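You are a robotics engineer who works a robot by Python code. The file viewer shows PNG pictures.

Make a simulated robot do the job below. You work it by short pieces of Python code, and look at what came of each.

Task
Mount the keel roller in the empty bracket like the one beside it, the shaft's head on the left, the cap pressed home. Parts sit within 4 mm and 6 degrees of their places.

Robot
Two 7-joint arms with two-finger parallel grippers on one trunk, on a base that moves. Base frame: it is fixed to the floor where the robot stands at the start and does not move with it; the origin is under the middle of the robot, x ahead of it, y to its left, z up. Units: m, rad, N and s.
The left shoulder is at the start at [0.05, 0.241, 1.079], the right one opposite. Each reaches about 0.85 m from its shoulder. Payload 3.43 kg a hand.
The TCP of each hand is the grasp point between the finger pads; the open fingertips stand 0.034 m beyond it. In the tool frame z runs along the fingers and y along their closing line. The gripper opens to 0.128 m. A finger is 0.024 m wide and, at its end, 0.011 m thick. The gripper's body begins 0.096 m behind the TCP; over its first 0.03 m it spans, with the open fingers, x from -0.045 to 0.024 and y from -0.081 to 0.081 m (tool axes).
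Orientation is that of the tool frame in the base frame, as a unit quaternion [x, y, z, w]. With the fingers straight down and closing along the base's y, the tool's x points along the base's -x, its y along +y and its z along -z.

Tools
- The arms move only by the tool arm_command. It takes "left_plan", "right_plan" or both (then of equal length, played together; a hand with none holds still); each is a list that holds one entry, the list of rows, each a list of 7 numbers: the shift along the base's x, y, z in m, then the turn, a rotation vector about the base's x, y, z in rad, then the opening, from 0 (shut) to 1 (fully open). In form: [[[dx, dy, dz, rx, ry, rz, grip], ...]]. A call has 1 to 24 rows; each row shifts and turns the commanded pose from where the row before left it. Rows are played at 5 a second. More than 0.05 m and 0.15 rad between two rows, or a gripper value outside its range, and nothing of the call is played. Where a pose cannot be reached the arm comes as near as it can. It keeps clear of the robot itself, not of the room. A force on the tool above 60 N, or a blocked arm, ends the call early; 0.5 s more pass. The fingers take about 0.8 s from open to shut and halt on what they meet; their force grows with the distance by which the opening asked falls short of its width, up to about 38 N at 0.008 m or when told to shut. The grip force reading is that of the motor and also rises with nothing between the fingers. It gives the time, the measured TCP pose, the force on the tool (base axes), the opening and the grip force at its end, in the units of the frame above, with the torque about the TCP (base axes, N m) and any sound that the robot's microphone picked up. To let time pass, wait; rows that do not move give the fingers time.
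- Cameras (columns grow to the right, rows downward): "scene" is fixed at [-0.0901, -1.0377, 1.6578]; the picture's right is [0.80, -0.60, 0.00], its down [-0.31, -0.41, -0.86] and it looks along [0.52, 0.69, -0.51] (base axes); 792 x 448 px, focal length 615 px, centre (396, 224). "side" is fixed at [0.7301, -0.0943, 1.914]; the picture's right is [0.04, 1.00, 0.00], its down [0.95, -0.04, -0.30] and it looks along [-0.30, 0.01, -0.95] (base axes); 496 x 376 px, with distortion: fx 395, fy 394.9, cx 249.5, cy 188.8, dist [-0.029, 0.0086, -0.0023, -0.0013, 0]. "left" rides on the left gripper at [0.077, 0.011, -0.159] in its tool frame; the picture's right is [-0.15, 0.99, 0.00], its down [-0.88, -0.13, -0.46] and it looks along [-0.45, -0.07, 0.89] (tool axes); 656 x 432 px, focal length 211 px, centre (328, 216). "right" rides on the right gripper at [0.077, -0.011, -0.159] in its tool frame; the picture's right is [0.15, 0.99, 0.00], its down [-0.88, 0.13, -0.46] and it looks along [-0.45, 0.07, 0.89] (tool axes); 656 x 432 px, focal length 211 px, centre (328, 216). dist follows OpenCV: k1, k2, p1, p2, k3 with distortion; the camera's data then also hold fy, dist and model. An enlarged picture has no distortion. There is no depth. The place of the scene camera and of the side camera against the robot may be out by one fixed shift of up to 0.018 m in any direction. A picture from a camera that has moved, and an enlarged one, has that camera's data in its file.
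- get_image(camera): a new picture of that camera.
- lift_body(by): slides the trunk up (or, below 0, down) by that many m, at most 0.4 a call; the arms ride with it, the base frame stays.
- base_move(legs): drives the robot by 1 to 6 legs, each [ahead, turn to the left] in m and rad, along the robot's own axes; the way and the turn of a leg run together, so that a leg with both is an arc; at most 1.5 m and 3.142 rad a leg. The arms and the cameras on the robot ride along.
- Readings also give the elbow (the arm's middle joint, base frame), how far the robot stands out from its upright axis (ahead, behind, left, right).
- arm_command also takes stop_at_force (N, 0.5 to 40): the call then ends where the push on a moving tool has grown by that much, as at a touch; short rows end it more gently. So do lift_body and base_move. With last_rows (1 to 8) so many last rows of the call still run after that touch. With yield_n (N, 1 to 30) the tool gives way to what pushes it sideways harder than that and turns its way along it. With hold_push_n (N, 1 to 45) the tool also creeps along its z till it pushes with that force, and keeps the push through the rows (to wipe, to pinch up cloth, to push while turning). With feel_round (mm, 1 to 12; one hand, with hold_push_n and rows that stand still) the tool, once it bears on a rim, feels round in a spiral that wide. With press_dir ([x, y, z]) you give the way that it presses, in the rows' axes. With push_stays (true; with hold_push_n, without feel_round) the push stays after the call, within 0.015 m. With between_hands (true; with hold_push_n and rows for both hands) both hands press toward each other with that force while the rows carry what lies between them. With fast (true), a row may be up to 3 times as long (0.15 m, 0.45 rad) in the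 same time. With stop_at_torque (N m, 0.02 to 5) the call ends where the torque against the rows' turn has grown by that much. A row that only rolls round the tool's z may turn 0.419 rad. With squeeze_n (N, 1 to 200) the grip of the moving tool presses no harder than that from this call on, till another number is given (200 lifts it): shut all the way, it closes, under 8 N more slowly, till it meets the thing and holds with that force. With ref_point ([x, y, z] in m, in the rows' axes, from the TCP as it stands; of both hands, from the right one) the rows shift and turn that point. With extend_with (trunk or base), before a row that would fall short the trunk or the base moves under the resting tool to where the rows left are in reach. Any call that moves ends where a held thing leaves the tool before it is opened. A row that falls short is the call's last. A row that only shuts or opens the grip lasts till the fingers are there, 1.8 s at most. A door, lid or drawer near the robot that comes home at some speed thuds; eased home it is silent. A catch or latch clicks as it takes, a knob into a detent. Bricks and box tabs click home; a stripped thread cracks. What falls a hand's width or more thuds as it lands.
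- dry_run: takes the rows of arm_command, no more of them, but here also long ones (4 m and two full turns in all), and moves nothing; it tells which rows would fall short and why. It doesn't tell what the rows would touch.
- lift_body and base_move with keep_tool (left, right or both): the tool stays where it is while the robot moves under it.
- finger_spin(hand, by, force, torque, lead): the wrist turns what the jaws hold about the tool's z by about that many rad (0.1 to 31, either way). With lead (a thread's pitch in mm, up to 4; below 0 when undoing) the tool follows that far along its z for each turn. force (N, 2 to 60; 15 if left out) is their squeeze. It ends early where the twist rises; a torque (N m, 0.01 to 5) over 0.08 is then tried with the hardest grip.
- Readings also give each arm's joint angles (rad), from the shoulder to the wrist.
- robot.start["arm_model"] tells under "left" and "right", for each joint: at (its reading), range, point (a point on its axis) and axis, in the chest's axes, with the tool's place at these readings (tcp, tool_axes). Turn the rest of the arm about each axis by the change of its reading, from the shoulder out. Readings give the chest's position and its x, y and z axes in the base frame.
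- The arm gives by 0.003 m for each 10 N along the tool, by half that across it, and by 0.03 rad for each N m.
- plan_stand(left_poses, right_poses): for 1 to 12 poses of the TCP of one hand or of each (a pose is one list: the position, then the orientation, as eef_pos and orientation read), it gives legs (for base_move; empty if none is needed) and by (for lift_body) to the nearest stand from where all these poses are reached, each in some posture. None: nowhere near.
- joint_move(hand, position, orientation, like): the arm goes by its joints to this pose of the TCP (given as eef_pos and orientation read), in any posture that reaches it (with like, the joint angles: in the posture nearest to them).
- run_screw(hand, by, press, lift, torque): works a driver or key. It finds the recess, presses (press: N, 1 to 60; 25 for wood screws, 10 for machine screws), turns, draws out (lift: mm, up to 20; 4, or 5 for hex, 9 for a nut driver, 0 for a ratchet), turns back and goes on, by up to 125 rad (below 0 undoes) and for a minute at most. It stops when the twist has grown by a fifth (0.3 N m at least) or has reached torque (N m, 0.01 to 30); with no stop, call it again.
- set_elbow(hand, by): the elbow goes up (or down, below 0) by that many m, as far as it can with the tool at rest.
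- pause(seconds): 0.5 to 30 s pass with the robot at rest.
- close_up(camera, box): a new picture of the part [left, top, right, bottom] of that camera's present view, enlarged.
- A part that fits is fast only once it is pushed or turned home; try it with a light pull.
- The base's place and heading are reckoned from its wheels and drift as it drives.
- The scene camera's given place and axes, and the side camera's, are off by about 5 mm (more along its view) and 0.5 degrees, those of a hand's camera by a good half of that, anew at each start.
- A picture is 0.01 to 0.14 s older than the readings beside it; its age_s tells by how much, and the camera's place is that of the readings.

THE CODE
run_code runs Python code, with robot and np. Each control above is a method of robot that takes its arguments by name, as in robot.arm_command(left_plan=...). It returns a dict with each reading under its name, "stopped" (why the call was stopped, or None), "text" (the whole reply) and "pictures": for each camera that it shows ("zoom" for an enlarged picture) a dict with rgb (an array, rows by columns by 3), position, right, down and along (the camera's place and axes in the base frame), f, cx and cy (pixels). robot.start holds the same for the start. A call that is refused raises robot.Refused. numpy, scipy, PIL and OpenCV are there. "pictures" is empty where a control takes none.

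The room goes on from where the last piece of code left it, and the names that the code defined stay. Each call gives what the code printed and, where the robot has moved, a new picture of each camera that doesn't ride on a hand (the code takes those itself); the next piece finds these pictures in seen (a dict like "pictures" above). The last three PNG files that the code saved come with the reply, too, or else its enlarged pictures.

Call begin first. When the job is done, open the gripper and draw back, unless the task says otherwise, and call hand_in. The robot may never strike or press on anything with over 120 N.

Request:
begin()

```text
The code runs in /workdir/runs/start0.
time: 0.0
left_eef_pos: [0.4374, 0.0547, 1.1787]
left_orientation: [0.0, 1.0, 0.0, 0.001]
left_wrist_force: [0.2, 0.5, -0.6]
left_wrist_torque: [0.02, -0.01, -0.01]
left_width: 0.1281
left_grasp_force: 0.2
left_joint angles: [2.272, 0.173, -1.543, 1.063, -0.997, 2.011, -2.11]
left_elbow: [0.2876, 0.2768, 1.2798]
right_eef_pos: [0.3568, -0.2583, 1.2107]
right_orientation: [-0.001, 1.0, 0.0, 0.0]
right_wrist_force: [0.7, 0.4, -0.8]
right_wrist_torque: [0.02, 0.0, 0.0]
right_width: 0.1279
right_grasp_force: 0.0
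right_joint angles: [-0.222, 2.534, 0.81, 1.473, 2.529, -1.906, 0.602]
right_elbow: [0.123, -0.4058, 1.3326]
trunk travel left (down, up): [-0.25, 0.151]
robot x, y, heading: [-0.0027, -0.002, -0.001]
stands out: [0.484, 0.28, 0.338, 0.481]
chest position: [0.0006, 0.0002, 1.0787]
chest axes: [[1.0, 0.0, 0.0], [0.0, 1.0, 0.0], [0.0, 0.0, 1.0]]
at 0 s; pictures: scene, side
```

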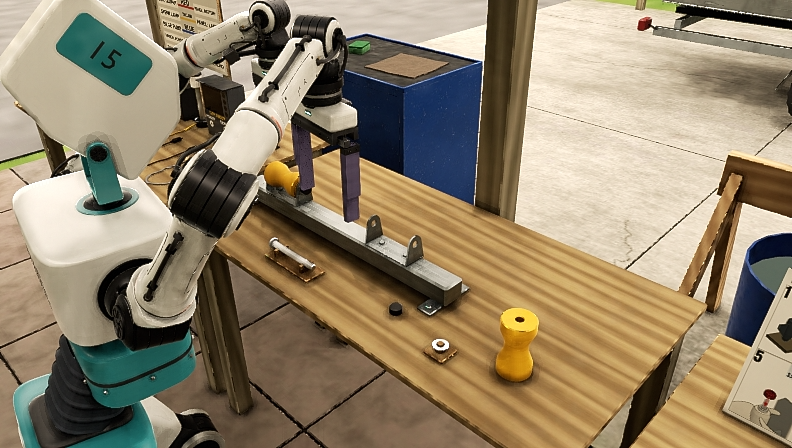

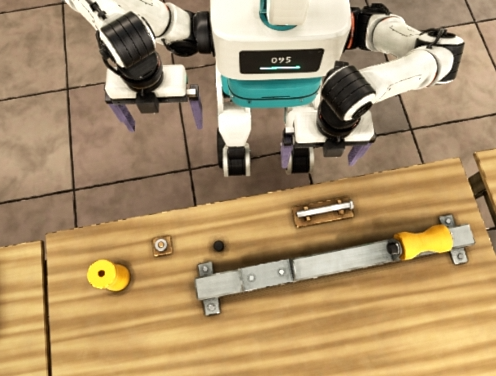

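```python
print(robot.start.keys())
print(robot.start['text'] if 'text' in robot.start else '')
import json
print(robot.start['arm_model'])
from PIL import Image
def save(p,name,scale=1):
    im=Image.fromarray(p['rgb'].astype(np.uint8))
    if scale!=1: im=im.resize((int(im.width*scale),int(im.height*scale)),Image.LANCZOS)
    im.save(name)
r=robot.close_up(camera='side',box=[300,170,496,300]); print({k:v for k,v in r['pictures']['zoom'].items() if k!='rgb'}); save(r['pictures']['zoom'],'a.png')
r=robot.close_up(camera='side',box=[70,200,310,330]); save(r['pictures']['zoom'],'b.png')
r=robot.close_up(camera='scene',box=[240,140,560,400]); save(r['pictures']['zoom'],'c.png')
```

```text
dict_keys(['stopped', 'text', 'time', 'left_eef_pos', 'left_orientation', 'left_wrist_force', 'left_wrist_torque', 'left_width', 'left_grasp_force', 'left_joint angles', 'left_elbow', 'right_eef_pos', 'right_orientation', 'right_wrist_force', 'right_wrist_torque', 'right_width', 'right_grasp_force', 'right_joint angles', 'right_elbow', 'trunk travel left (down, up)', 'robot x, y, heading', 'stands out', 'chest position', 'chest axes', 'pictures', 'arm_model'])
time: 0.0
left_eef_pos: [0.4374, 0.0547, 1.1787]
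left_orientation: [0.0, 1.0, 0.0, 0.001]
left_wrist_force: [0.2, 0.5, -0.6]
left_wrist_torque: [0.02, -0.01, -0.01]
left_width: 0.1281
left_grasp_force: 0.2
left_joint angles: [2.272, 0.173, -1.543, 1.063, -0.997, 2.011, -2.11]
left_elbow: [0.2876, 0.2768, 1.2798]
right_eef_pos: [0.3568, -0.2583, 1.2107]
right_orientation: [-0.001, 1.0, 0.0, 0.0]
right_wrist_force: [0.7, 0.4, -0.8]
right_wrist_torque: [0.02, 0.0, 0.0]
right_width: 0.1279
right_grasp_force: 0.0
right_joint angles: [-0.222, 2.534, 0.81, 1.473, 2.529, -1.906, 0.602]
right_elbow: [0.123, -0.4058, 1.3326]
trunk travel left (down, up): [-0.25, 0.151]
robot x, y, heading: [-0.0027, -0.002, -0.001]
stands out: [0.484, 0.28, 0.338, 0.481]
chest position: [0.0006, 0.0002, 1.0787]
chest axes: [[1.0, 0.0, 0.0], [0.0, 1.0, 0.0], [0.0, 0.0, 1.0]]
{'left': {'at': [2.27277, 0.17296, -1.54287, 1.06256, -0.99711, 2.00992, -2.11063], 'range': [[-1.15192, 2.96706], [-0.40143, 2.56563], [-2.56563, 2.56563], [0.03491, 2.51327], [-2.86234, 2.86234], [-2.00713, 2.00713], [-3.00197, 3.00197]], 'point': [[0.05, 0.1767, 0.0], [0.05, 0.2411, 0.0], [0.12, 0.2572, 0.0592], [0.2854, 0.2748, 0.1998], [0.3421, 0.2129, 0.2505], [0.437, 0.0545, 0.3372], [0.437, 0.0545, 0.2822]], 'axis': [[0.0, -1.0, 0.0], [-0.6457, 0.0, 0.7636], [-0.7522, -0.1722, -0.6361], [0.6492, -0.0275, -0.7602], [-0.4651, 0.7764, -0.4253], [0.8578, 0.514, 0.0001], [-0.0001, 0.0, 1.0]], 'slides': [False, False, False, False, False, False, False], 'tcp': [0.437, 0.0545, 0.1012], 'tool_axes': [[-1.0, 0.0001, -0.0001], [0.0001, 1.0, 0.0], [0.0001, 0.0, -1.0]]}, 'right': {'at': [-0.22166, 2.53352, 0.80983, 1.47236, 2.52881, -1.9066, 0.60161], 'range': [[-1.15192, 2.96706], [-0.40143, 2.56563], [-2.56563, 2.56563], [0.03491, 2.51327], [-2.86234, 2.86234], [-2.00713, 2.00713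], [-3.00197, 3.00197]], 'point': [[0.05, -0.1768, 0.0], [0.05, -0.2412, 0.0], [0.0668, -0.2943, 0.0745], [0.1212, -0.4064, 0.2532], [0.1979, -0.3675, 0.3003], [0.3566, -0.2583, 0.3675], [0.3566, -0.2583, 0.3125]], 'axis': [[0.0, -1.0, 0.0], [-0.9755, 0.0, 0.2198], [0.1804, -0.5714, 0.8006], [-0.6198, 0.566, 0.5436], [0.7778, 0.5353, 0.3294], [0.5671, -0.8236, -0.0006], [-0.0004, 0.0004, -1.0]], 'slides': [False, False, False, False, False, False, False], 'tcp': [0.3565, -0.2582, 0.1315], 'tool_axes': [[-1.0, -0.0014, 0.0004], [-0.0014, 1.0, 0.0004], [-0.0004, 0.0004, -1.0]]}}
{'position': array([ 0.7301, -0.0943,  1.914 ]), 'right': array([0.0372, 0.9993, 0.    ]), 'down': array([ 0.9534, -0.0355, -0.2998]), 'along': array([-0.2995,  0.0112, -0.954 ]), 'f': 979.8, 'cx': -125.5, 'cy': 70.2, 'age_s': 0.079}
at 0 s; pictures: a.png, b.png, c.png
```

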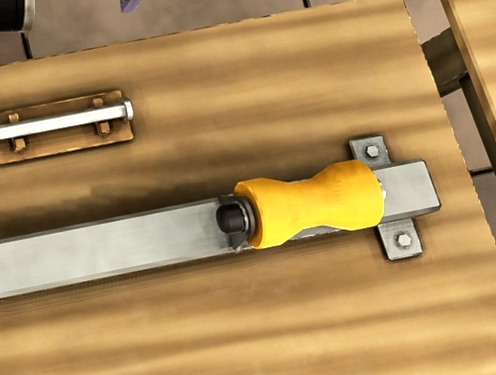

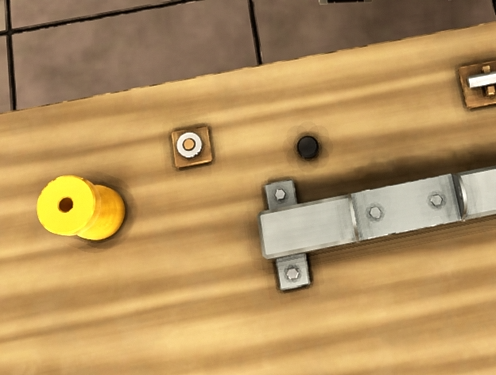

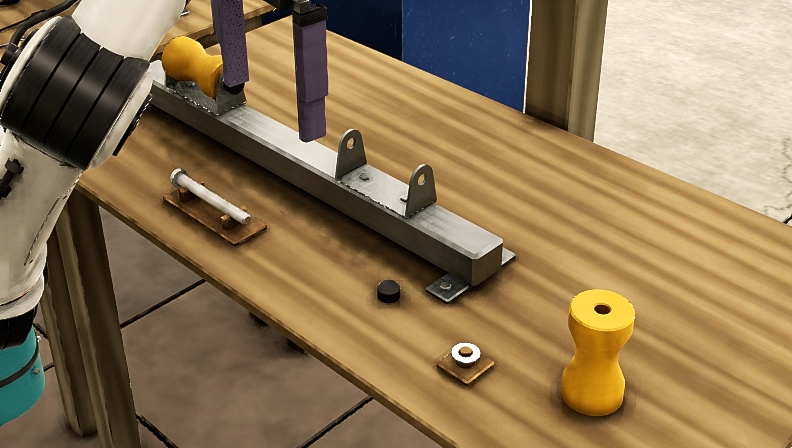

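```python
r=robot.close_up(camera='side',box=[380,210,470,278]); save(r['pictures']['zoom'],'a.png',2)
r=robot.close_up(camera='scene',box=[255,150,345,220]); save(r['pictures']['zoom'],'b.png')
r=robot.close_up(camera='scene',box=[355,200,485,370]); save(r['pictures']['zoom'],'c.png')
```

```text
at 0 s; pictures: a.png, b.png, c.png
```

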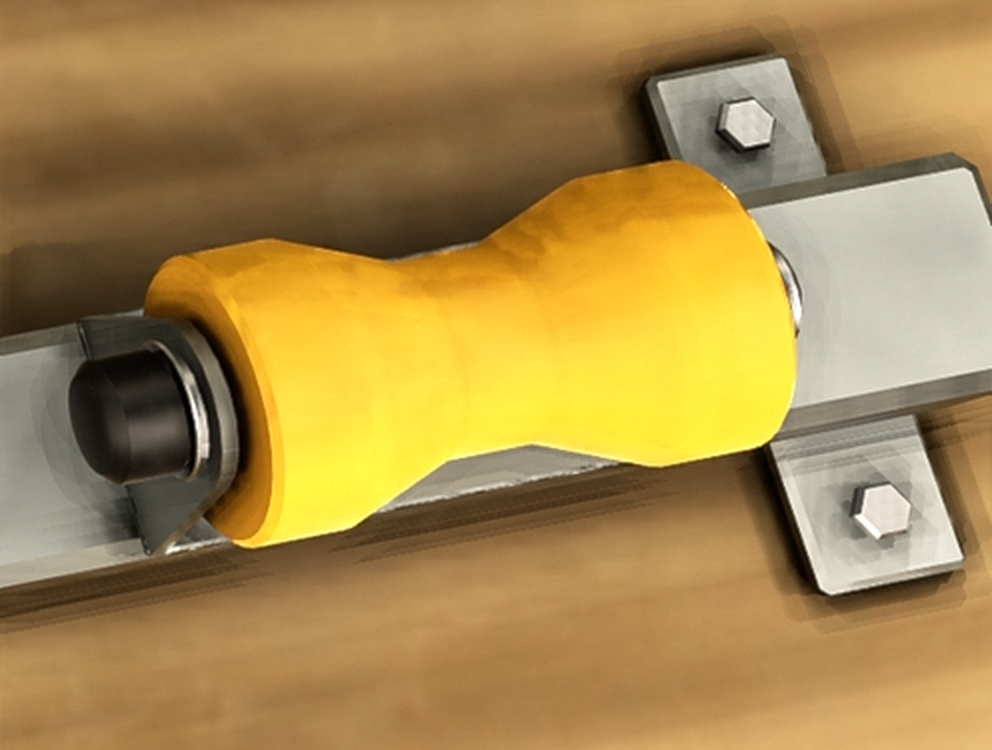

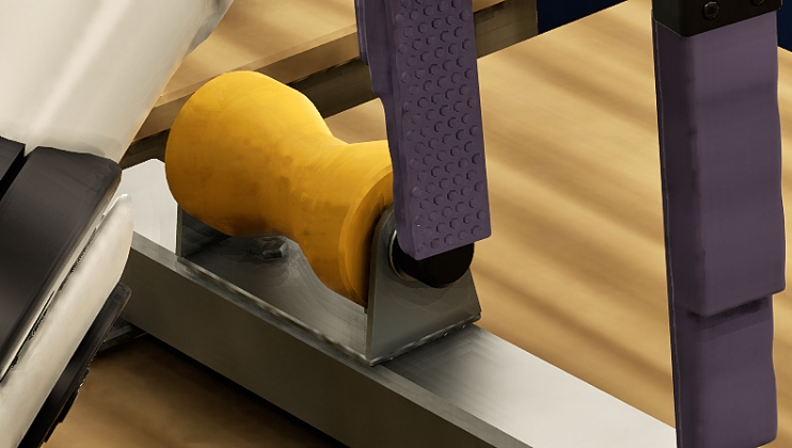

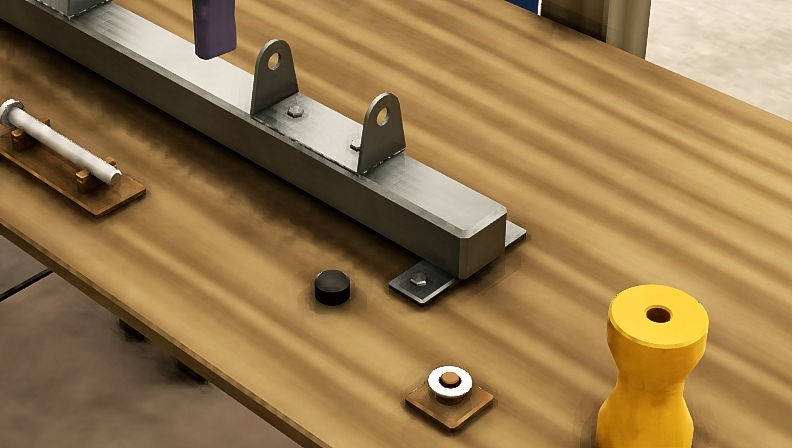

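```python
r=robot.get_image(camera='left'); print(r['pictures'].keys()); save(r['pictures']['left'],'a.png',1.5); print({k:v for k,v in r['pictures']['left'].items() if k!='rgb'})
r=robot.get_image(camera='right'); save(r['pictures']['right'],'b.png',1.5)
r=robot.close_up(camera='scene',box=[640,250,792,448]); save(r['pictures']['zoom'],'c.png')
```

```text
dict_keys(['left'])
{'position': array([0.3598, 0.0658, 1.3408]), 'right': array([1.472e-01, 9.891e-01, 2.000e-04]), 'down': array([ 0.88  , -0.131 ,  0.4565]), 'along': array([ 0.4516, -0.0671, -0.8897]), 'f': 211.1, 'cx': 328.0, 'cy': 216.0, 'age_s': 0.085}
at 0 s; pictures: a.png, b.png, c.png
```

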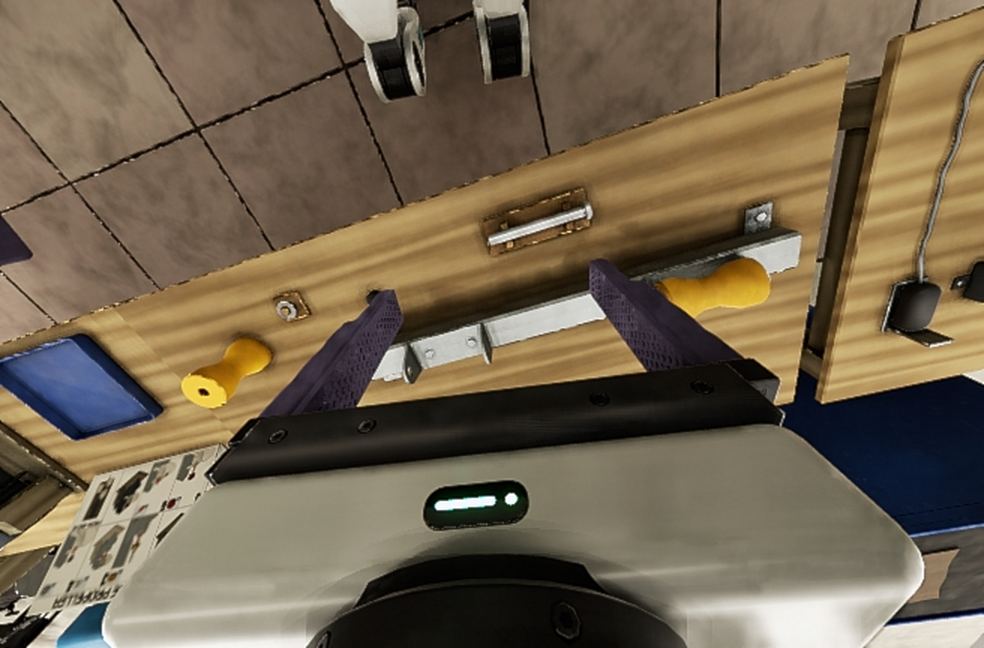

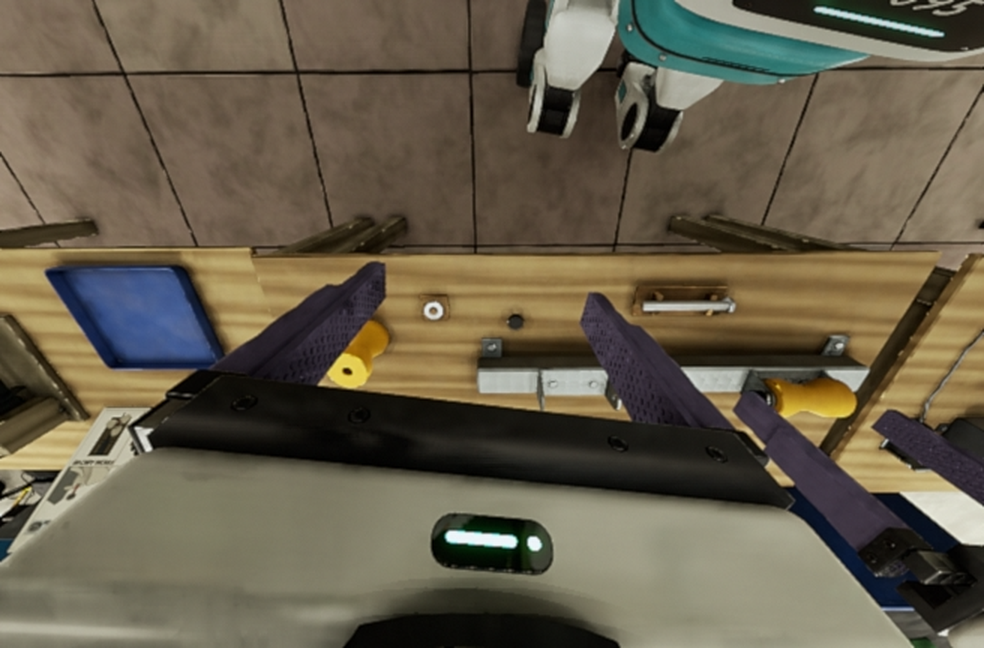

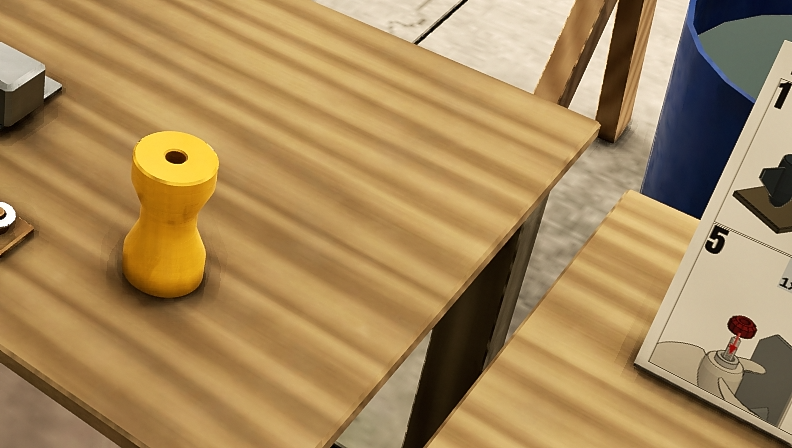

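```python
import cv2
from scipy.spatial.transform import Rotation as Rot
np.set_printoptions(precision=4,suppress=True,linewidth=160)
def ray(p,u,v):
    if 'dist' in p:
        K=np.array([[p['f'],0,p['cx']],[0,p.get('fy',p['f']),p['cy']],[0,0,1]])
        x,y=cv2.undistortPoints(np.array([[[u,v]]],float),K,np.array(p['dist'],float))[0,0]
    else: x,y=(u-p['cx'])/p['f'],(v-p['cy'])/p['f']
    d=p['along']+x*p['right']+y*p['down']
    return np.array(p['position']),d/np.linalg.norm(d)
def proj(p,X):
    d=np.asarray(X)-p['position']
    z=d@p['along']
    return np.stack([p['cx']+p['f']*(d@p['right'])/z,p['cy']+p['f']*(d@p['down'])/z],-1)
def tri(*obs):
    A=np.zeros((3,3));b=np.zeros(3);rs=[ray(*o) for o in obs]
    for o,d in rs:
        M=np.eye(3)-np.outer(d,d);A+=M;b+=M@o
    X=np.linalg.solve(A,b)
    return X,np.array([np.linalg.norm(np.cross(X-o,d)) for o,d in rs])
def onz(p,u,v,z):
    o,d=ray(p,u,v);return o+d*(z-o[2])/d[2]
def zoom(cam,box): return robot.close_up(camera=cam,box=[int(b) for b in box])['pictures']['zoom']
s1=zoom('side',[185,235,305,326]); save(s1,'a.png',2)
c1=zoom('scene',[350,205,482,325]); save(c1,'b.png',1.5)
s2=zoom('side',[80,215,240,336]); save(s2,'c.png',2)
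print(s1['rgb'].shape,c1['rgb'].shape,s2['rgb'].shape)
```

```text
(375, 496, 3) (448, 792, 3) (375, 496, 3)
at 0 s; pictures: a.png, b.png, c.png
```

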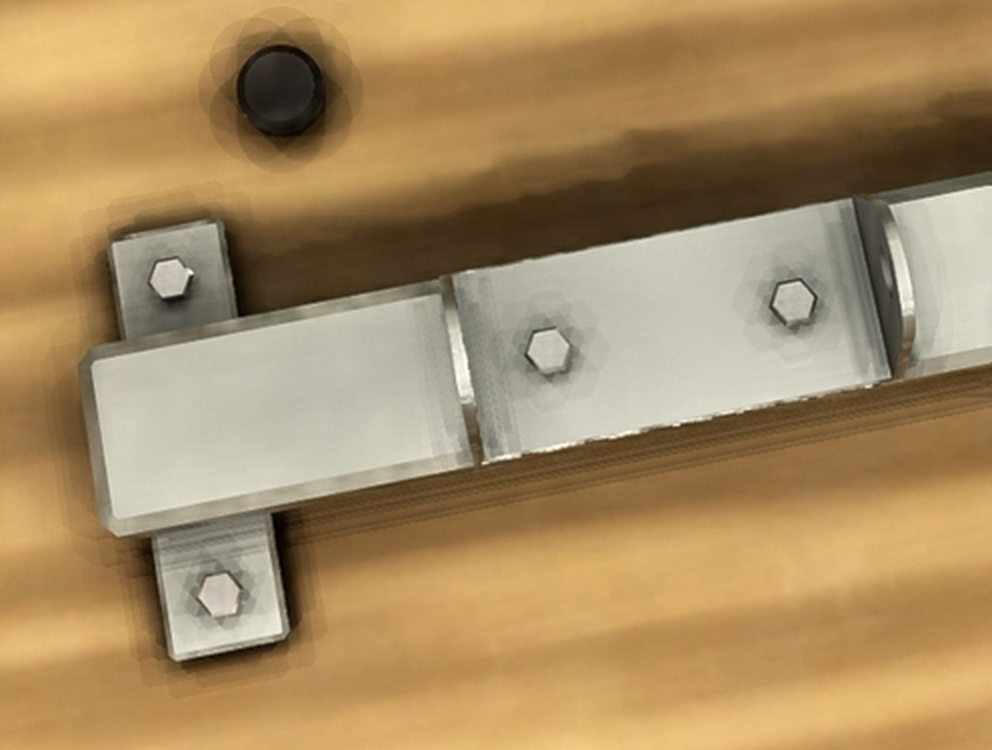

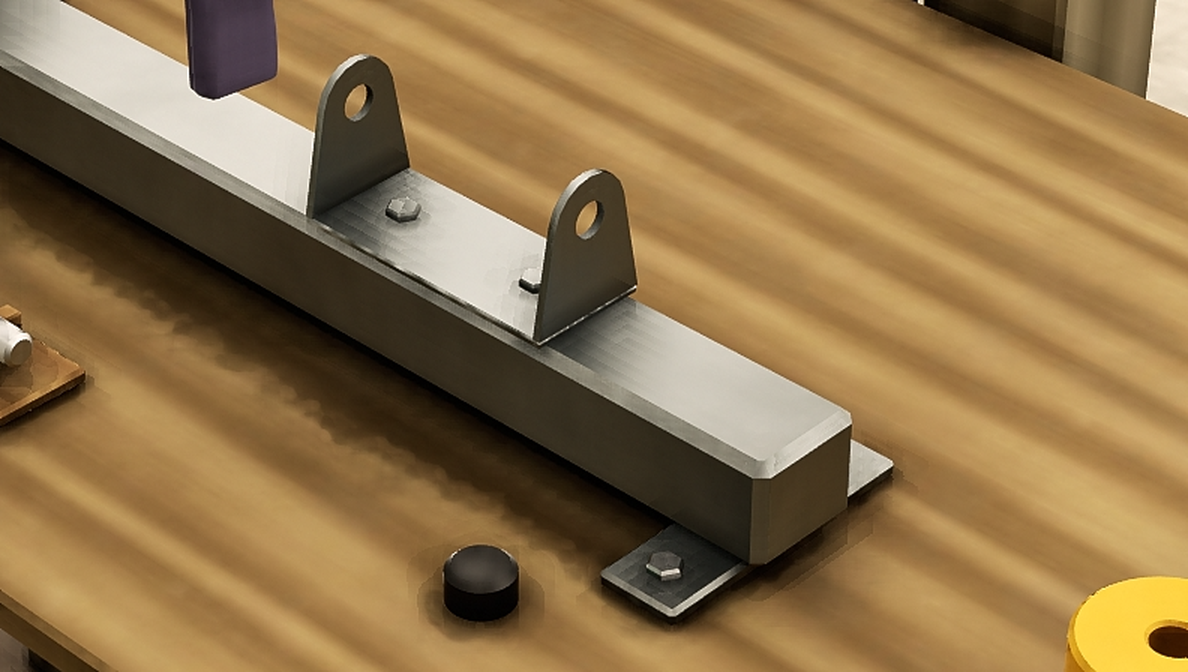

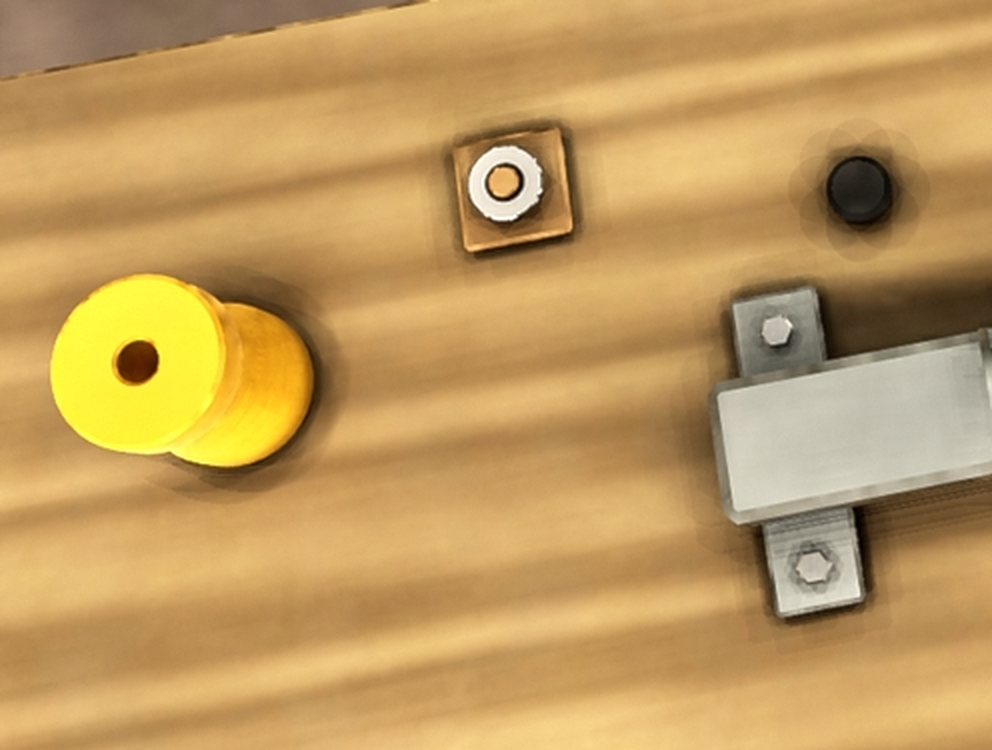

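```python
print('bolt foot',tri((s1,170/2,277/2),(c1,664/1.5,563/1.5)))
print('bolt brL',tri((s1,793/2,301/2),(c1,403/1.5,206/1.5)))
print('cap top',tri((s1,280/2,88/2),(c1,481/1.5,563/1.5)))
print('earR top',tri((s1,458/2,362/2),(c1,597/1.5,170/1.5)))
print('earL top',tri((s1,900/2,285/2),(c1,365/1.5,55/1.5)))
c2=zoom('scene',[410,290,560,390]); save(c2,'a.png',1.5)
c3=zoom('scene',[250,225,340,290]); save(c3,'b.png',1.5)
s3=zoom('side',[280,180,365,244]); save(s3,'c.png',2)
```

```text
bolt foot (array([ 0.6151, -0.2162,  0.8095]), array([0.0063, 0.0063]))
bolt brL (array([ 0.6367, -0.0115,  0.8657]), array([0.0068, 0.0068]))
cap top (array([ 0.5535, -0.1777,  0.815 ]), array([0.0063, 0.0063]))
earR top (array([ 0.6568, -0.118 ,  0.9283]), array([0.0069, 0.0069]))
earL top (array([0.6385, 0.0163, 0.9274]), array([0.0062, 0.0062]))
at 0 s; pictures: a.png, b.png, c.png
```

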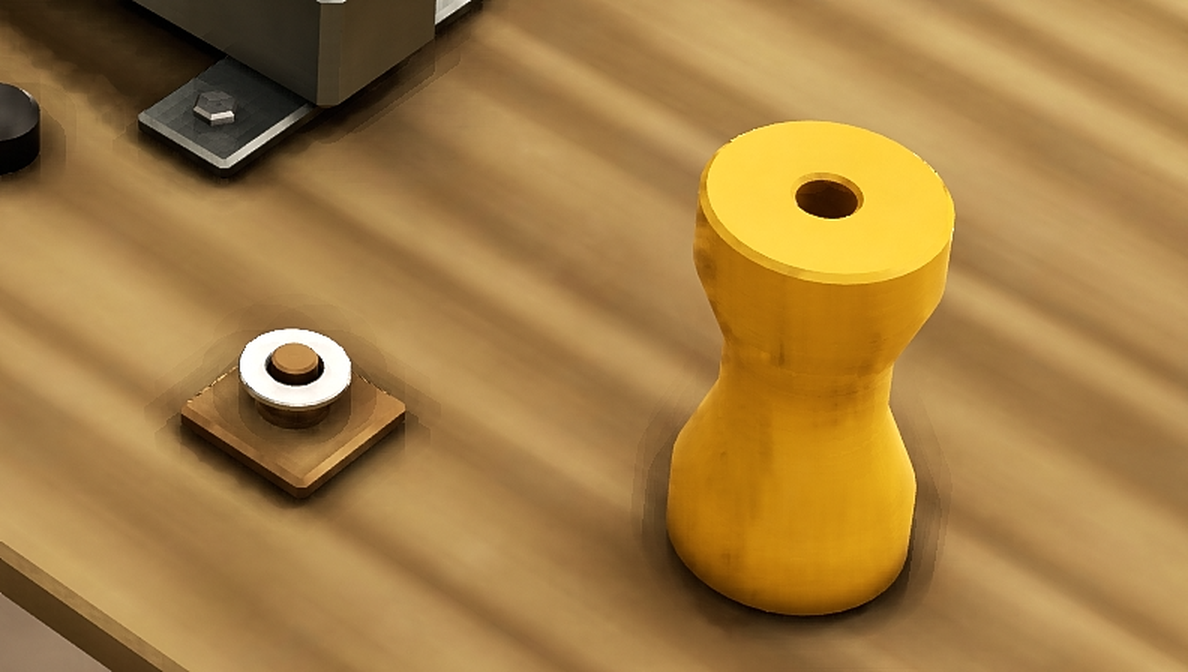

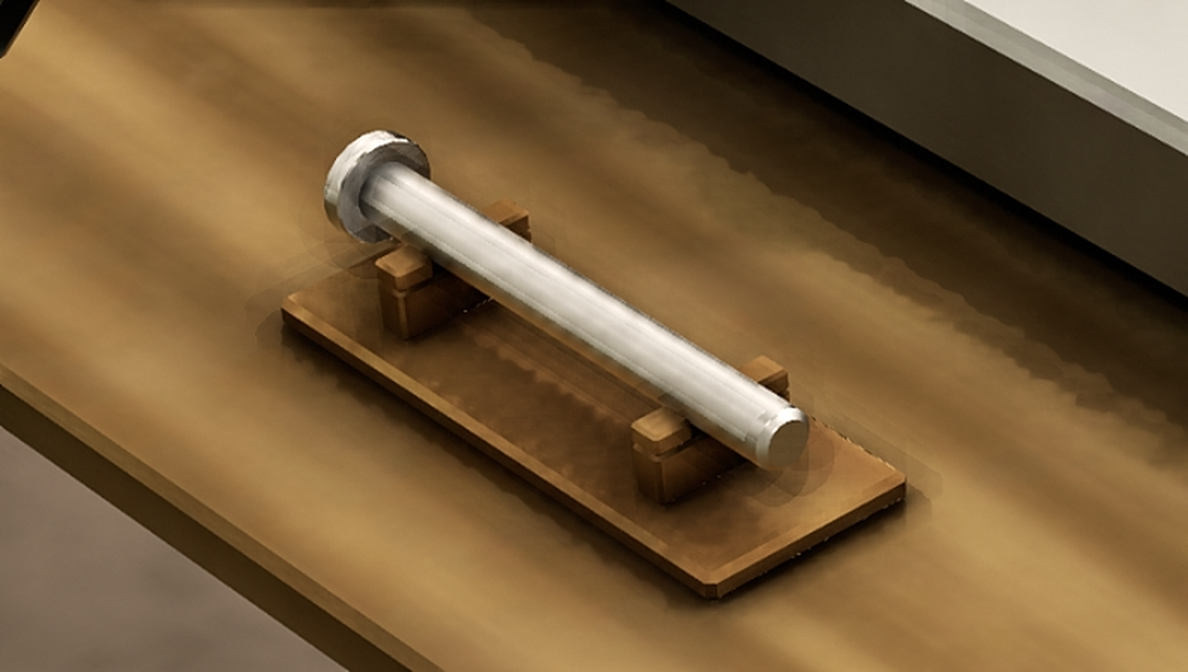

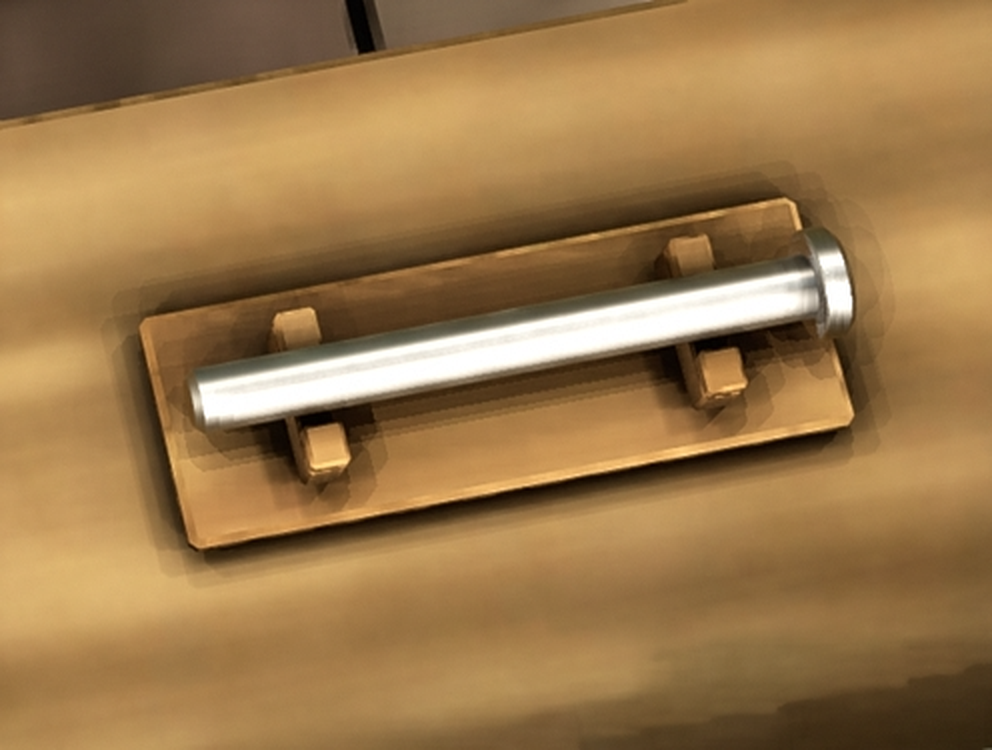

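```python
print('roller top',tri((s2,137/2,362/2),(c2,828/1.5,195/1.5)))
print('peg top',tri((s2,503/2,181/2),(c2,294/1.5,357/1.5)))
print('shaft tip',tri((s3,192/2,400/2),(c3,790/1.5,440/1.5)))
print('shaft head',tri((s3,825/2,285/2),(c3,385/1.5,192/1.5)))
S=robot.start['pictures']['side']; print({k:v for k,v in S.items() if k!='rgb'})
print('edge',onz(S,47,235,.8),onz(S,460,158,.8))
print('wheels',onz(S,236,175,.1),onz(S,302,175,.1))
print('ex cap',onz(S,388,249,.91),'ex head',onz(S,453,236,.91))
AM=robot.start['arm_model']
def fk(side,q,chest=np.array([0,0,1.0787]),Rc=np.eye(3)):
    m=AM[side];R=np.eye(3);t=np.zeros(3);pts=[]
    for i in range(7):
        p=np.array(m['point'][i]);a=np.array(m['axis'][i]);a=a/np.linalg.norm(a)
        pts.append(Rc@(R@p+t)+chest)
        Ri=Rot.from_rotvec(a*(q[i]-m['at'][i])).as_matrix()
        t=R@(p-Ri@p)+t;R=R@Ri
    return Rc@(R@np.array(m['tcp'])+t)+chest,Rc@R@np.array(m['tool_axes']).T,np.array(pts)
print(fk('right',robot.start['right_joint angles']))
print(fk('right',np.zeros(7)));print(fk('left',np.zeros(7)))
```

```text
roller top (array([ 0.6294, -0.4609,  0.9234]), array([0.0051, 0.0051]))
peg top (array([ 0.545 , -0.3379,  0.8237]), array([0.0057, 0.0057]))
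shaft tip (array([0.4761, 0.0435, 0.8282]), array([0.0078, 0.0078]))
shaft head (array([0.4533, 0.2006, 0.8257]), array([0.0089, 0.0089]))
{'position': array([ 0.7301, -0.0943,  1.914 ]), 'right': array([0.0372, 0.9993, 0.    ]), 'down': array([ 0.9534, -0.0355, -0.2998]), 'along': array([-0.2995,  0.0112, -0.954 ]), 'f': 395.0, 'cx': 249.5, 'cy': 188.8, 'fy': 394.9, 'dist': array([-0.029 ,  0.0086, -0.0023, -0.0013,  0.    ]), 'model': 'radial', 'age_s': 0.079}
edge [ 0.4984 -0.6666  0.8   ] [0.3065 0.5661 0.8   ]
wheels [ 0.0878 -0.136   0.1   ] [0.0998 0.1852 0.1   ]
ex cap [0.5897 0.2655 0.91  ] ex head [0.5634 0.44   0.91  ]
(array([ 0.3565, -0.2579,  1.21  ]), array([[-1.    , -0.0017, -0.0006],
       [-0.0017,  1.    ,  0.0001],
       [ 0.0006,  0.0001, -1.    ]]), array([[ 0.05  , -0.1768,  1.0787],
       [ 0.05  , -0.2412,  1.0787],
       [ 0.0668, -0.2943,  1.1532],
       [ 0.1213, -0.4063,  1.332 ],
       [ 0.198 , -0.3673,  1.379 ],
       [ 0.3567, -0.2579,  1.446 ],
       [ 0.3567, -0.258 ,  1.391 ]]))
(array([ 0.0501, -0.2412,  0.2327]), array([[-1.    , -0.0002,  0.0002],
       [-0.0001,  1.    ,  0.0001],
       [-0.0002,  0.0001, -1.    ]]), array([[ 0.05  , -0.1768,  1.0787],
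       [ 0.05  , -0.2412,  1.0787],
       [ 0.05  , -0.2412,  0.9857],
       [ 0.07  , -0.2412,  0.7687],
       [ 0.05  , -0.2413,  0.6728],
       [ 0.0501, -0.2413,  0.4687],
       [ 0.0501, -0.2413,  0.4137]]))
(array([0.05  , 0.2413, 0.2328]), array([[-1.    ,  0.0002,  0.0001],
       [ 0.0002,  1.    ,  0.0001],
       [-0.0001,  0.0001, -1.    ]]), array([[0.05  , 0.1767, 1.0787],
       [0.05  , 0.2411, 1.0787],
       [0.05  , 0.2412, 0.9856],
       [0.0701, 0.2412, 0.7687],
       [0.05  , 0.2412, 0.6728],
       [0.05  , 0.2413, 0.4688],
       [0.0501, 0.2413, 0.4138]]))
at 0 s; pictures: none, as the robot has not moved
```

```python
from scipy.optimize import least_squares
Z=np.array([0,0,1.])
def unit(v): v=np.asarray(v,float);return v/np.linalg.norm(v)
def frame(zt,xt):
    zt=unit(zt);xt=unit(xt-zt*(np.dot(xt,zt)));return np.stack([xt,np.cross(zt,xt),zt],1)
def ik(side,p,R,q0,chest,Rc=np.eye(3),w=0.002):
    rg=np.array(AM[side]['range'])
    def f(q):
        pp,RR,_=fk(side,q,chest,Rc)
        return np.r_[pp-p,0.3*Rot.from_matrix(RR@R.T).as_rotvec(),w*(q-q0)*0.1]
    s=least_squares(f,np.clip(q0,rg[:,0]+.01,rg[:,1]-.01),bounds=(rg[:,0],rg[:,1]),max_nfev=40)
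    return s.x,np.linalg.norm(s.fun[:6])
rng=np.random.default_rng(0)
def sols(side,p,R,chest,Rc=np.eye(3),N=12):
    rg=np.array(AM[side]['range']);out=[]
    for i in range(N):
        q,e=ik(side,p,R,rng.uniform(rg[:,0],rg[:,1]),chest,Rc)
        if e<1e-3: out.append((np.min(np.minimum(q-rg[:,0],rg[:,1]-q)),q,fk(side,q,chest,Rc)[2][3]))
    return sorted(out,key=lambda t:-t[0])
u=unit([-0.136,0.991,0]);n=np.cross(u,Z);C=np.array([0.648,-0.05,0.912])
c30,s30=np.cos(.5236),np.sin(.5236)
P={'Rgrasp':('right',np.array([.629,-.461,.862]),frame(n,Z)),
'Rhold':('right',C,frame(-Z*c30+n*s30,-u)),
'Rwash':('right',np.array([.545,-.338,.85]),frame(-Z,-u)),
'Rcap':('right',C-0.13*u,frame(u,Z)),
'Lshaft':('left',np.array([.456,.19,.85]),frame(-Z*c30-u*s30,u)),
'Lins':('left',C+0.23*u,frame(-Z*c30-u*s30,u)),
'Lins2':('left',C+0.1*u,frame(-Z*c30-u*s30,u))}
import time
t0=time.time()
for ch,hd in [((0.12,0,1.0787),0),((0.13,-0.1,1.0787),0.137)]:
    print(ch,hd)
    for k,(s,p,R) in P.items():
        o=sols(s,p,R,np.array(ch),Rot.from_rotvec([0,0,hd]).as_matrix(),N=8)
        print(k,len(o),[(round(a,2),np.round(b,2),np.round(c,2)) for a,b,c in o[:1]])
print(time.time()-t0)
```

```text
(0.12, 0, 1.0787) 0
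Rgrasp 6 [(np.float64(0.67), array([ 0.55,  1.58, -1.32,  1.84, -1.49, -0.76, -0.24]), array([ 0.18, -0.55,  1.07]))]
Rhold 2 [(np.float64(0.46), array([ 1.53,  0.44, -1.41,  1.83,  1.08, -1.55, -0.35]), array([ 0.46, -0.35,  1.07]))]
Rwash 3 [(np.float64(0.36), array([-0.74,  2.21,  0.51,  1.9 ,  1.93, -1.13, -1.08]), array([ 0.31, -0.48,  1.21]))]
Rcap 2 [(np.float64(0.15), array([ 0.87,  0.4 , -0.19,  0.78, -1.15,  1.86, -1.5 ]), array([ 0.4 , -0.36,  0.91]))]
Lshaft 2 [(np.float64(0.19), array([ 0.37,  1.01, -0.27,  2.33,  1.54, -1.57, -0.51]), array([0.25, 0.5 , 0.93]))]
Lins 6 [(np.float64(0.6), array([ 1.95,  0.91, -1.96,  1.69,  2.17, -1.08, -0.84]), array([0.36, 0.48, 1.15]))]
Lins2 3 [(np.float64(0.34), array([ 1.54,  0.6 , -1.41,  1.59, -1.36,  1.25,  2.66]), array([0.44, 0.4 , 1.07]))]
(0.13, -0.1, 1.0787) 0.137
Rgrasp 8 [(np.float64(0.37), array([ 0.64,  1.65, -1.58,  2.15, -1.23, -1.03, -0.6 ]), array([ 0.25, -0.64,  1.08]))]
Rhold 4 [(np.float64(0.1), array([ 1.23,  0.2 , -1.06,  1.77,  0.74, -1.91, -0.37]), array([ 0.51, -0.33,  0.98]))]
Rwash 5 [(np.float64(0.38), array([ 1.47,  1.19, -1.43,  2.12, -1.58,  1.63,  2.5 ]), array([ 0.38, -0.59,  1.07]))]
Rcap 5 [(np.float64(0.78), array([ 1.18,  0.89, -1.5 ,  1.24, -0.05,  1.22, -1.88]), array([ 0.44, -0.53,  1.  ]))]
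Lshaft 7 [(np.float64(0.4), array([ 1.61,  1.39, -1.7 ,  2.11, -1.19,  1.16,  2.18]), array([0.18, 0.45, 1.08]))]
Lins 4 [(np.float64(0.62), array([ 1.6 ,  0.9 , -1.49,  1.47,  2.02, -1.39, -1.02]), array([0.32, 0.4 , 1.09]))]
Lins2 3 [(np.float64(0.74), array([ 1.6 ,  0.64, -1.5 ,  1.5 ,  1.94, -1.27, -0.75]), array([0.38, 0.35, 1.09]))]
43.316694021224976
at 0 s; pictures: none, as the robot has not moved
```

```python
r=robot.base_move(legs=[[0,-0.59],[0.147,0],[0,0.727]]); print(r['text'])
```

```text
time: 5.3
left_eef_pos: [0.5493, 0.0241, 1.1802]
left_orientation: [-0.063, 0.998, 0.0, 0.0]
left_wrist_force: [-1.0, 0.3, -0.1]
left_wrist_torque: [-0.02, -0.02, -0.02]
left_width: 0.1281
left_grasp_force: 0.0
left_joint angles: [2.272, 0.173, -1.541, 1.063, -0.998, 2.011, -2.11]
left_elbow: [0.3762, 0.2237, 1.2763]
right_eef_pos: [0.509, -0.2967, 1.2098]
right_orientation: [-0.062, 0.998, 0.0, 0.001]
right_wrist_force: [0.2, -0.1, 1.1]
right_wrist_torque: [-0.01, 0.01, 0.01]
right_width: 0.1279
right_grasp_force: 0.0
right_joint angles: [-0.222, 2.534, 0.81, 1.473, 2.529, -1.906, 0.602]
right_elbow: [0.2927, -0.4719, 1.332]
trunk travel left (down, up): [-0.25, 0.151]
robot x, y, heading: [0.123, -0.0819, 0.126]
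stands out: [0.484, 0.28, 0.338, 0.481]
chest position: [0.1234, -0.0851, 1.0785]
chest axes: [[0.9922, 0.1247, 0.0], [-0.1247, 0.9922, 0.0001], [0.0, -0.0001, 1.0]]
at 5 s; pictures: scene, side
```

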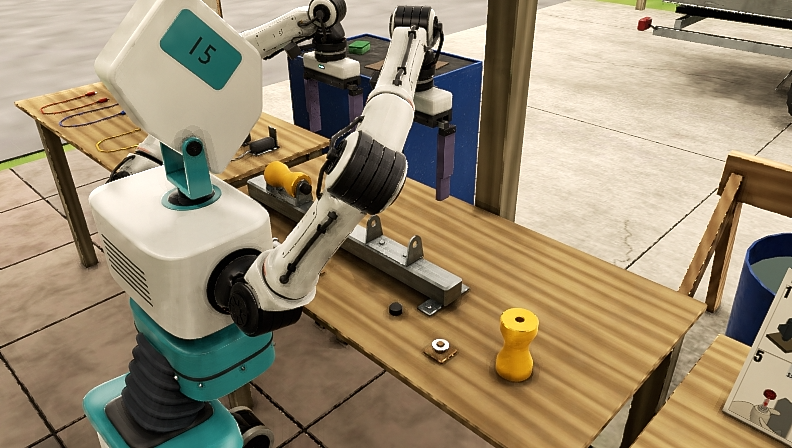

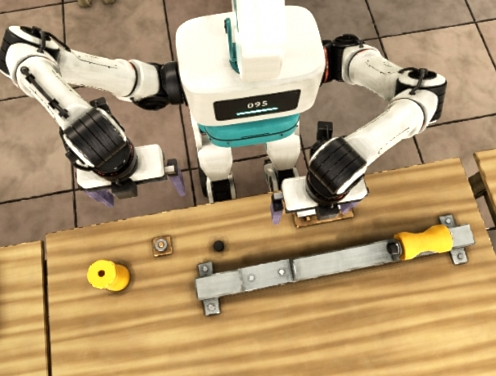

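```python
ST={'r':r}
GR={'left':1.0,'right':1.0}
def upd(r): ST['r']=r; return r
def pose(side):
    r=ST['r'];return np.array(r[side+'_eef_pos']),Rot.from_quat(r[side+'_orientation']).as_matrix()
def chest(): r=ST['r'];return np.array(r['chest position']),np.array(r['chest axes']).T
def Q(side): return np.array(ST['r'][side+'_joint angles'])
def rv2R(a,t):
    K=np.array([[0,-a[2],a[1]],[a[2],0,-a[0]],[-a[1],a[0],0]]);return np.eye(3)+np.sin(t)*K+(1-np.cos(t))*K@K
MM={s:dict(P=np.array(AM[s]['point']),A=np.array([unit(a) for a in AM[s]['axis']]),at=np.array(AM[s]['at']),tcp=np.array(AM[s]['tcp']),T=np.array(AM[s]['tool_axes']).T,rg=np.array(AM[s]['range'])) for s in AM}
def fkj(side,q):
    m=MM[side];t,R=chest();pts=np.zeros((7,3));ax=np.zeros((7,3))
    for i in range(7):
        p=m['P'][i];pts[i]=R@p+t;ax[i]=R@m['A'][i]
        Ri=rv2R(m['A'][i],q[i]-m['at'][i]);t=R@(p-Ri@p)+t;R=R@Ri
    p=R@m['tcp']+t
    return p,R@m['T'],pts,np.vstack([np.cross(ax,p-pts).T,0.3*ax.T])
def ikf(side,p,R,q0,it=40,cen=0.0):
    rg=MM[side]['rg'];q=np.clip(np.array(q0,float),rg[:,0],rg[:,1])
    for k in range(it):
        pp,RR,pts,J=fkj(side,q)
        e=np.r_[p-pp,0.3*cv2.Rodrigues(R@RR.T)[0].ravel()]
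        if np.linalg.norm(e)<1e-4 and (cen==0 or k>it-8): break
        Ji=J.T@np.linalg.inv(J@J.T+1e-4*np.eye(6));dq=Ji@e
        if cen and k<it-8:
            g=1/np.maximum(q-rg[:,0],.05)**2-1/np.maximum(rg[:,1]-q,.05)**2
            d2=(np.eye(7)-Ji@J)@g*cen;dq+=d2*min(1,.15/(np.abs(d2).max()+1e-9))
        q=np.clip(q+dq*min(1,.5/np.abs(dq).max()),rg[:,0],rg[:,1])
    return q,np.linalg.norm(e)
def marg(side,q): rg=MM[side]['rg'];return np.min(np.minimum(q-rg[:,0],rg[:,1]-q))
def sols(side,p,R,N=16,show=True):
    rg=MM[side]['rg'];out=[]
    for i in range(N):
        q,e=ikf(side,p,R,rng.uniform(rg[:,0],rg[:,1]),it=60,cen=.1)
        if e<1e-3 and all(np.abs(q-o).max()>.4 for o in out): out.append(q)
    out.sort(key=lambda q:-marg(side,q))
    if show:
        for q in out: print('  ',round(marg(side,q),2),np.round(q,2),'elbow',np.round(fkj(side,q)[2][3],2))
    return out
def rows_to(side,p,R=None,grip=None,v=0.03,w=0.1,frm=None,nmin=1):
    p0,R0=frm if frm is not None else pose(side)
    if R is None: R=R0
    if grip is None: grip=GR[side]
    d=np.asarray(p)-p0;rv=Rot.from_matrix(R@R0.T).as_rotvec()
    k=max(nmin,int(np.ceil(max(np.linalg.norm(d)/v,np.linalg.norm(rv)/w))))
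    return [[*map(float,d/k),*map(float,rv/k),float(grip)] for i in range(k)]
def cmd(side,rows,**kw):
    for i in range(0,len(rows),24):
        r=upd(robot.arm_command(**{side+'_plan':[rows[i:i+24]]},**kw))
        GR[side]=rows[min(i+24,len(rows))-1][6]
        if r['stopped']: print('STOPPED',r['stopped']);break
    return r
def rep(side):
    r=ST['r'];p,R=pose(side)
    print(side,'t',r['time'],'p',p,'z',R[:,2],'x',R[:,0],'F',r[side+'_wrist_force'],'T',r[side+'_wrist_torque'],'w',r[side+'_width'],'g',r[side+'_grasp_force'],'q',np.round(Q(side),2))
def move(side,p,R=None,grip=None,v=0.03,w=0.1,quiet=False,**kw):
    r=cmd(side,rows_to(side,p,R,grip,v,w),**kw)
    pp,RR=pose(side)
    if not quiet: rep(side)
    e=np.linalg.norm(pp-p);a=0 if R is None else Rot.from_matrix(R@RR.T).magnitude()
    if e>0.003 or a>0.02: print('  off by',pp-p,a)
    return r
def dry(side,p,R=None):
    print(robot.dry_run(**{side+'_plan':[rows_to(side,p,R,v=0.2,w=0.5)]})['text'])
def jm(side,p,R,like=None):
    kw={} if like is None else dict(like=[float(x) for x in like])
    r=upd(robot.joint_move(hand=side,position=[float(x) for x in p],orientation=[float(x) for x in Rot.from_matrix(R).as_quat()],**kw))
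    if r['stopped']: print('STOPPED',r['stopped'])
    rep(side);return r
def lean(az,ang):  # tool z: down, leaning by ang towards direction az
    return -Z*np.cos(ang)+unit(az)*np.sin(ang)
D=np.radians
t0=time.time()
P={'Rpre':('right',np.array([.629,-.461,.862])-0.09*n,frame(n,Z)),
'Rgrasp':('right',np.array([.629,-.461,.862]),frame(n,Z)),
'Rhold30':('right',C,frame(lean(n,D(30)),-u)),
'Rhold0':('right',C,frame(-Z,-u)),
'Rhold45':('right',C,frame(lean(n,D(45)),-u)),
'Rwash':('right',np.array([.545,-.338,.85]),frame(-Z,u)),
'Rcap':('right',C-0.13*u,frame(u,Z)),
'Lshaft':('left',np.array([.456,.19,.85]),frame(lean(-u,D(35)),u)),
'Lins':('left',C+0.23*u,frame(lean(-u,D(35)),u)),
'Lins2':('left',C+0.1*u,frame(lean(-u,D(35)),u))}
for k,(s,p,R) in P.items():
    print(k);sols(s,p,R)
print(time.time()-t0)
```

```text
Rpre
   0.28 [ 0.28  1.8  -1.51  2.23 -1.42 -1.27 -0.45] elbow [ 0.23 -0.62  1.13]
   0.28 [ 0.43  1.8  -1.64  2.23  1.7   1.23  2.68] elbow [ 0.22 -0.63  1.12]
   0.28 [-0.69  0.13  0.74  2.23 -1.32  0.51 -1.25] elbow [ 0.03 -0.39  0.83]
   0.28 [ 2.62  1.25  2.28  2.23 -1.33 -1.5  -0.41] elbow [ 0.29 -0.61  1.14]
   0.22 [2.75 1.28 2.19 2.23 1.8  1.45 2.72] elbow [ 0.28 -0.61  1.14]
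   0.11 [-1.04  0.57  0.57  2.23 -2.56 -0.2   0.2 ] elbow [ 0.01 -0.52  0.94]
   0.03 [ 0.44 -0.37  1.65  2.23  1.19 -1.76  1.81] elbow [ 0.32 -0.21  0.81]
Rgrasp
   0.41 [ 0.29  1.65 -1.22  2.1  -1.24 -1.01 -0.53] elbow [ 0.25 -0.63  1.09]
   0.41 [-0.53  0.43  0.49  2.1  -1.72  0.23 -0.81] elbow [ 0.1  -0.47  0.83]
   0.41 [-0.66  0.66  0.4   2.1  -0.95 -0.03 -1.43] elbow [ 0.1  -0.53  0.88]
   0.41 [-0.67  0.69  0.4   2.1   1.95  0.06  1.96] elbow [ 0.1  -0.54  0.88]
   0.41 [-0.44  0.3   0.56  2.1   1.41 -0.39  2.25] elbow [ 0.11 -0.43  0.81]
Rhold30
   0.6 [ 1.79  0.34 -1.7   1.78  1.24 -1.41 -0.09] elbow [ 0.5  -0.36  1.14]
   0.17 [ 1.29  0.26 -1.14  1.78 -2.31  1.83  2.8 ] elbow [ 0.5  -0.34  1.  ]
Rhold0
   0.46 [ 1.91  0.15 -1.9   1.21 -1.15  1.45  2.54] elbow [ 0.5  -0.31  1.18]
   0.46 [ 1.81  0.17 -1.73  1.21  1.83 -1.55 -0.57] elbow [ 0.51 -0.31  1.15]
Rhold45
   0.55 [ 1.75  0.35 -1.75  1.96  0.89 -1.45  0.13] elbow [ 0.51 -0.37  1.13]
   0.22 [ 2.14  0.2  -2.14  1.96 -2.05  1.11 -2.78] elbow [ 0.47 -0.33  1.23]
   0.14 [ 1.2   0.3  -1.2   1.96 -2.63  1.81  2.86] elbow [ 0.49 -0.36  0.98]
   0.12 [ 0.58 -0.25 -0.56  1.96 -0.33 -1.89 -1.16] elbow [ 0.37 -0.21  0.84]
   0.0 [ 0.6  -0.2  -0.59  1.96  2.86  1.91  2.03] elbow [ 0.38 -0.22  0.84]
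Rwash
   0.43 [ 1.69  1.2  -1.68  2.08 -1.53  1.55 -0.7 ] elbow [ 0.37 -0.58  1.09]
   0.43 [ 1.66  1.2  -1.65  2.08  1.6  -1.56  2.44] elbow [ 0.37 -0.58  1.09]
   0.38 [-0.71  2.19  0.53  2.08  1.87 -1.13  2.37] elbow [ 0.37 -0.55  1.21]
   0.38 [-0.71  2.19  0.53  2.08 -1.28  1.13 -0.77] elbow [ 0.37 -0.55  1.21]
Rcap
   0.67 [ 0.9   0.8  -0.96  1.17 -0.43  1.33 -1.66] elbow [ 0.41 -0.5   0.95]
   0.5 [ 0.68  0.58 -0.38  1.17  2.25 -1.51  1.71] elbow [ 0.4  -0.46  0.89]
   0.13 [ 1.56  0.81 -2.16  1.17 -2.74 -1.33  1.  ] elbow [ 0.45 -0.5   1.06]
Lshaft
   0.42 [ 0.98  1.38 -1.05  2.1  -1.2   1.2   2.18] elbow [0.17 0.47 1.04]
   0.42 [ 0.75  1.34 -0.78  2.1   1.9  -1.25 -0.94] elbow [0.17 0.47 1.03]
   0.42 [-0.68  1.92  0.41  2.1   2.29 -0.85 -1.2 ] elbow [0.19 0.46 1.16]
   0.05 [ 2.19 -0.35  2.39  2.1   1.36  1.44  0.16] elbow [0.4  0.1  1.24]
Lins
   0.69 [ 1.59  0.91 -1.52  1.46 -1.04  1.32  2.08] elbow [0.32 0.42 1.08]
   0.57 [ 1.4   0.89 -1.22  1.46  1.95 -1.44 -1.  ] elbow [0.32 0.41 1.05]
   0.15 [-1.    2.38  0.74  1.46  2.68 -1.04 -1.38] elbow [0.32 0.39 1.19]
   0.13 [-1.02  2.36  0.79  1.46 -0.51  1.05  1.79] elbow [0.32 0.39 1.19]
Lins2
   0.68 [ 1.41  0.63 -1.25  1.5   1.83 -1.33 -0.73] elbow [0.38 0.36 1.04]
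   0.68 [ 1.66  0.66 -1.62  1.5  -1.07  1.14  2.33] elbow [0.38 0.36 1.1 ]
9.753287553787231
at 5 s; pictures: none, as the robot has not moved
```

```python
Rl=frame(lean(-u,D(20)),u); p=C+0.24*u-0.06*n+0.2*Z
q,e=ikf('left',p,Rl,[1.59,0.91,-1.52,1.46,-1.04,1.32,2.08],cen=.1);print(q,e)
jm('left',p,Rl,q)
im=robot.get_image(camera='left')['pictures']['left'];save(im,'a.png',1.5)
```

```text
[ 2.3211  0.7811 -1.8733  1.4322 -0.8078  1.658   2.2841] 9.844718969443206e-07
left t 10.6 p [0.5556 0.1793 1.1102] z [ 0.0468 -0.3334 -0.9416] x [-0.1294  0.9327 -0.3367] F [0.0, -0.1, 0.6] T [0.0, 0.02, 0.0] w 0.1281 g 0.0 q [ 2.31  0.78 -1.86  1.44 -0.82  1.66  2.29]
at 11 s; pictures: scene, side, a.png
```

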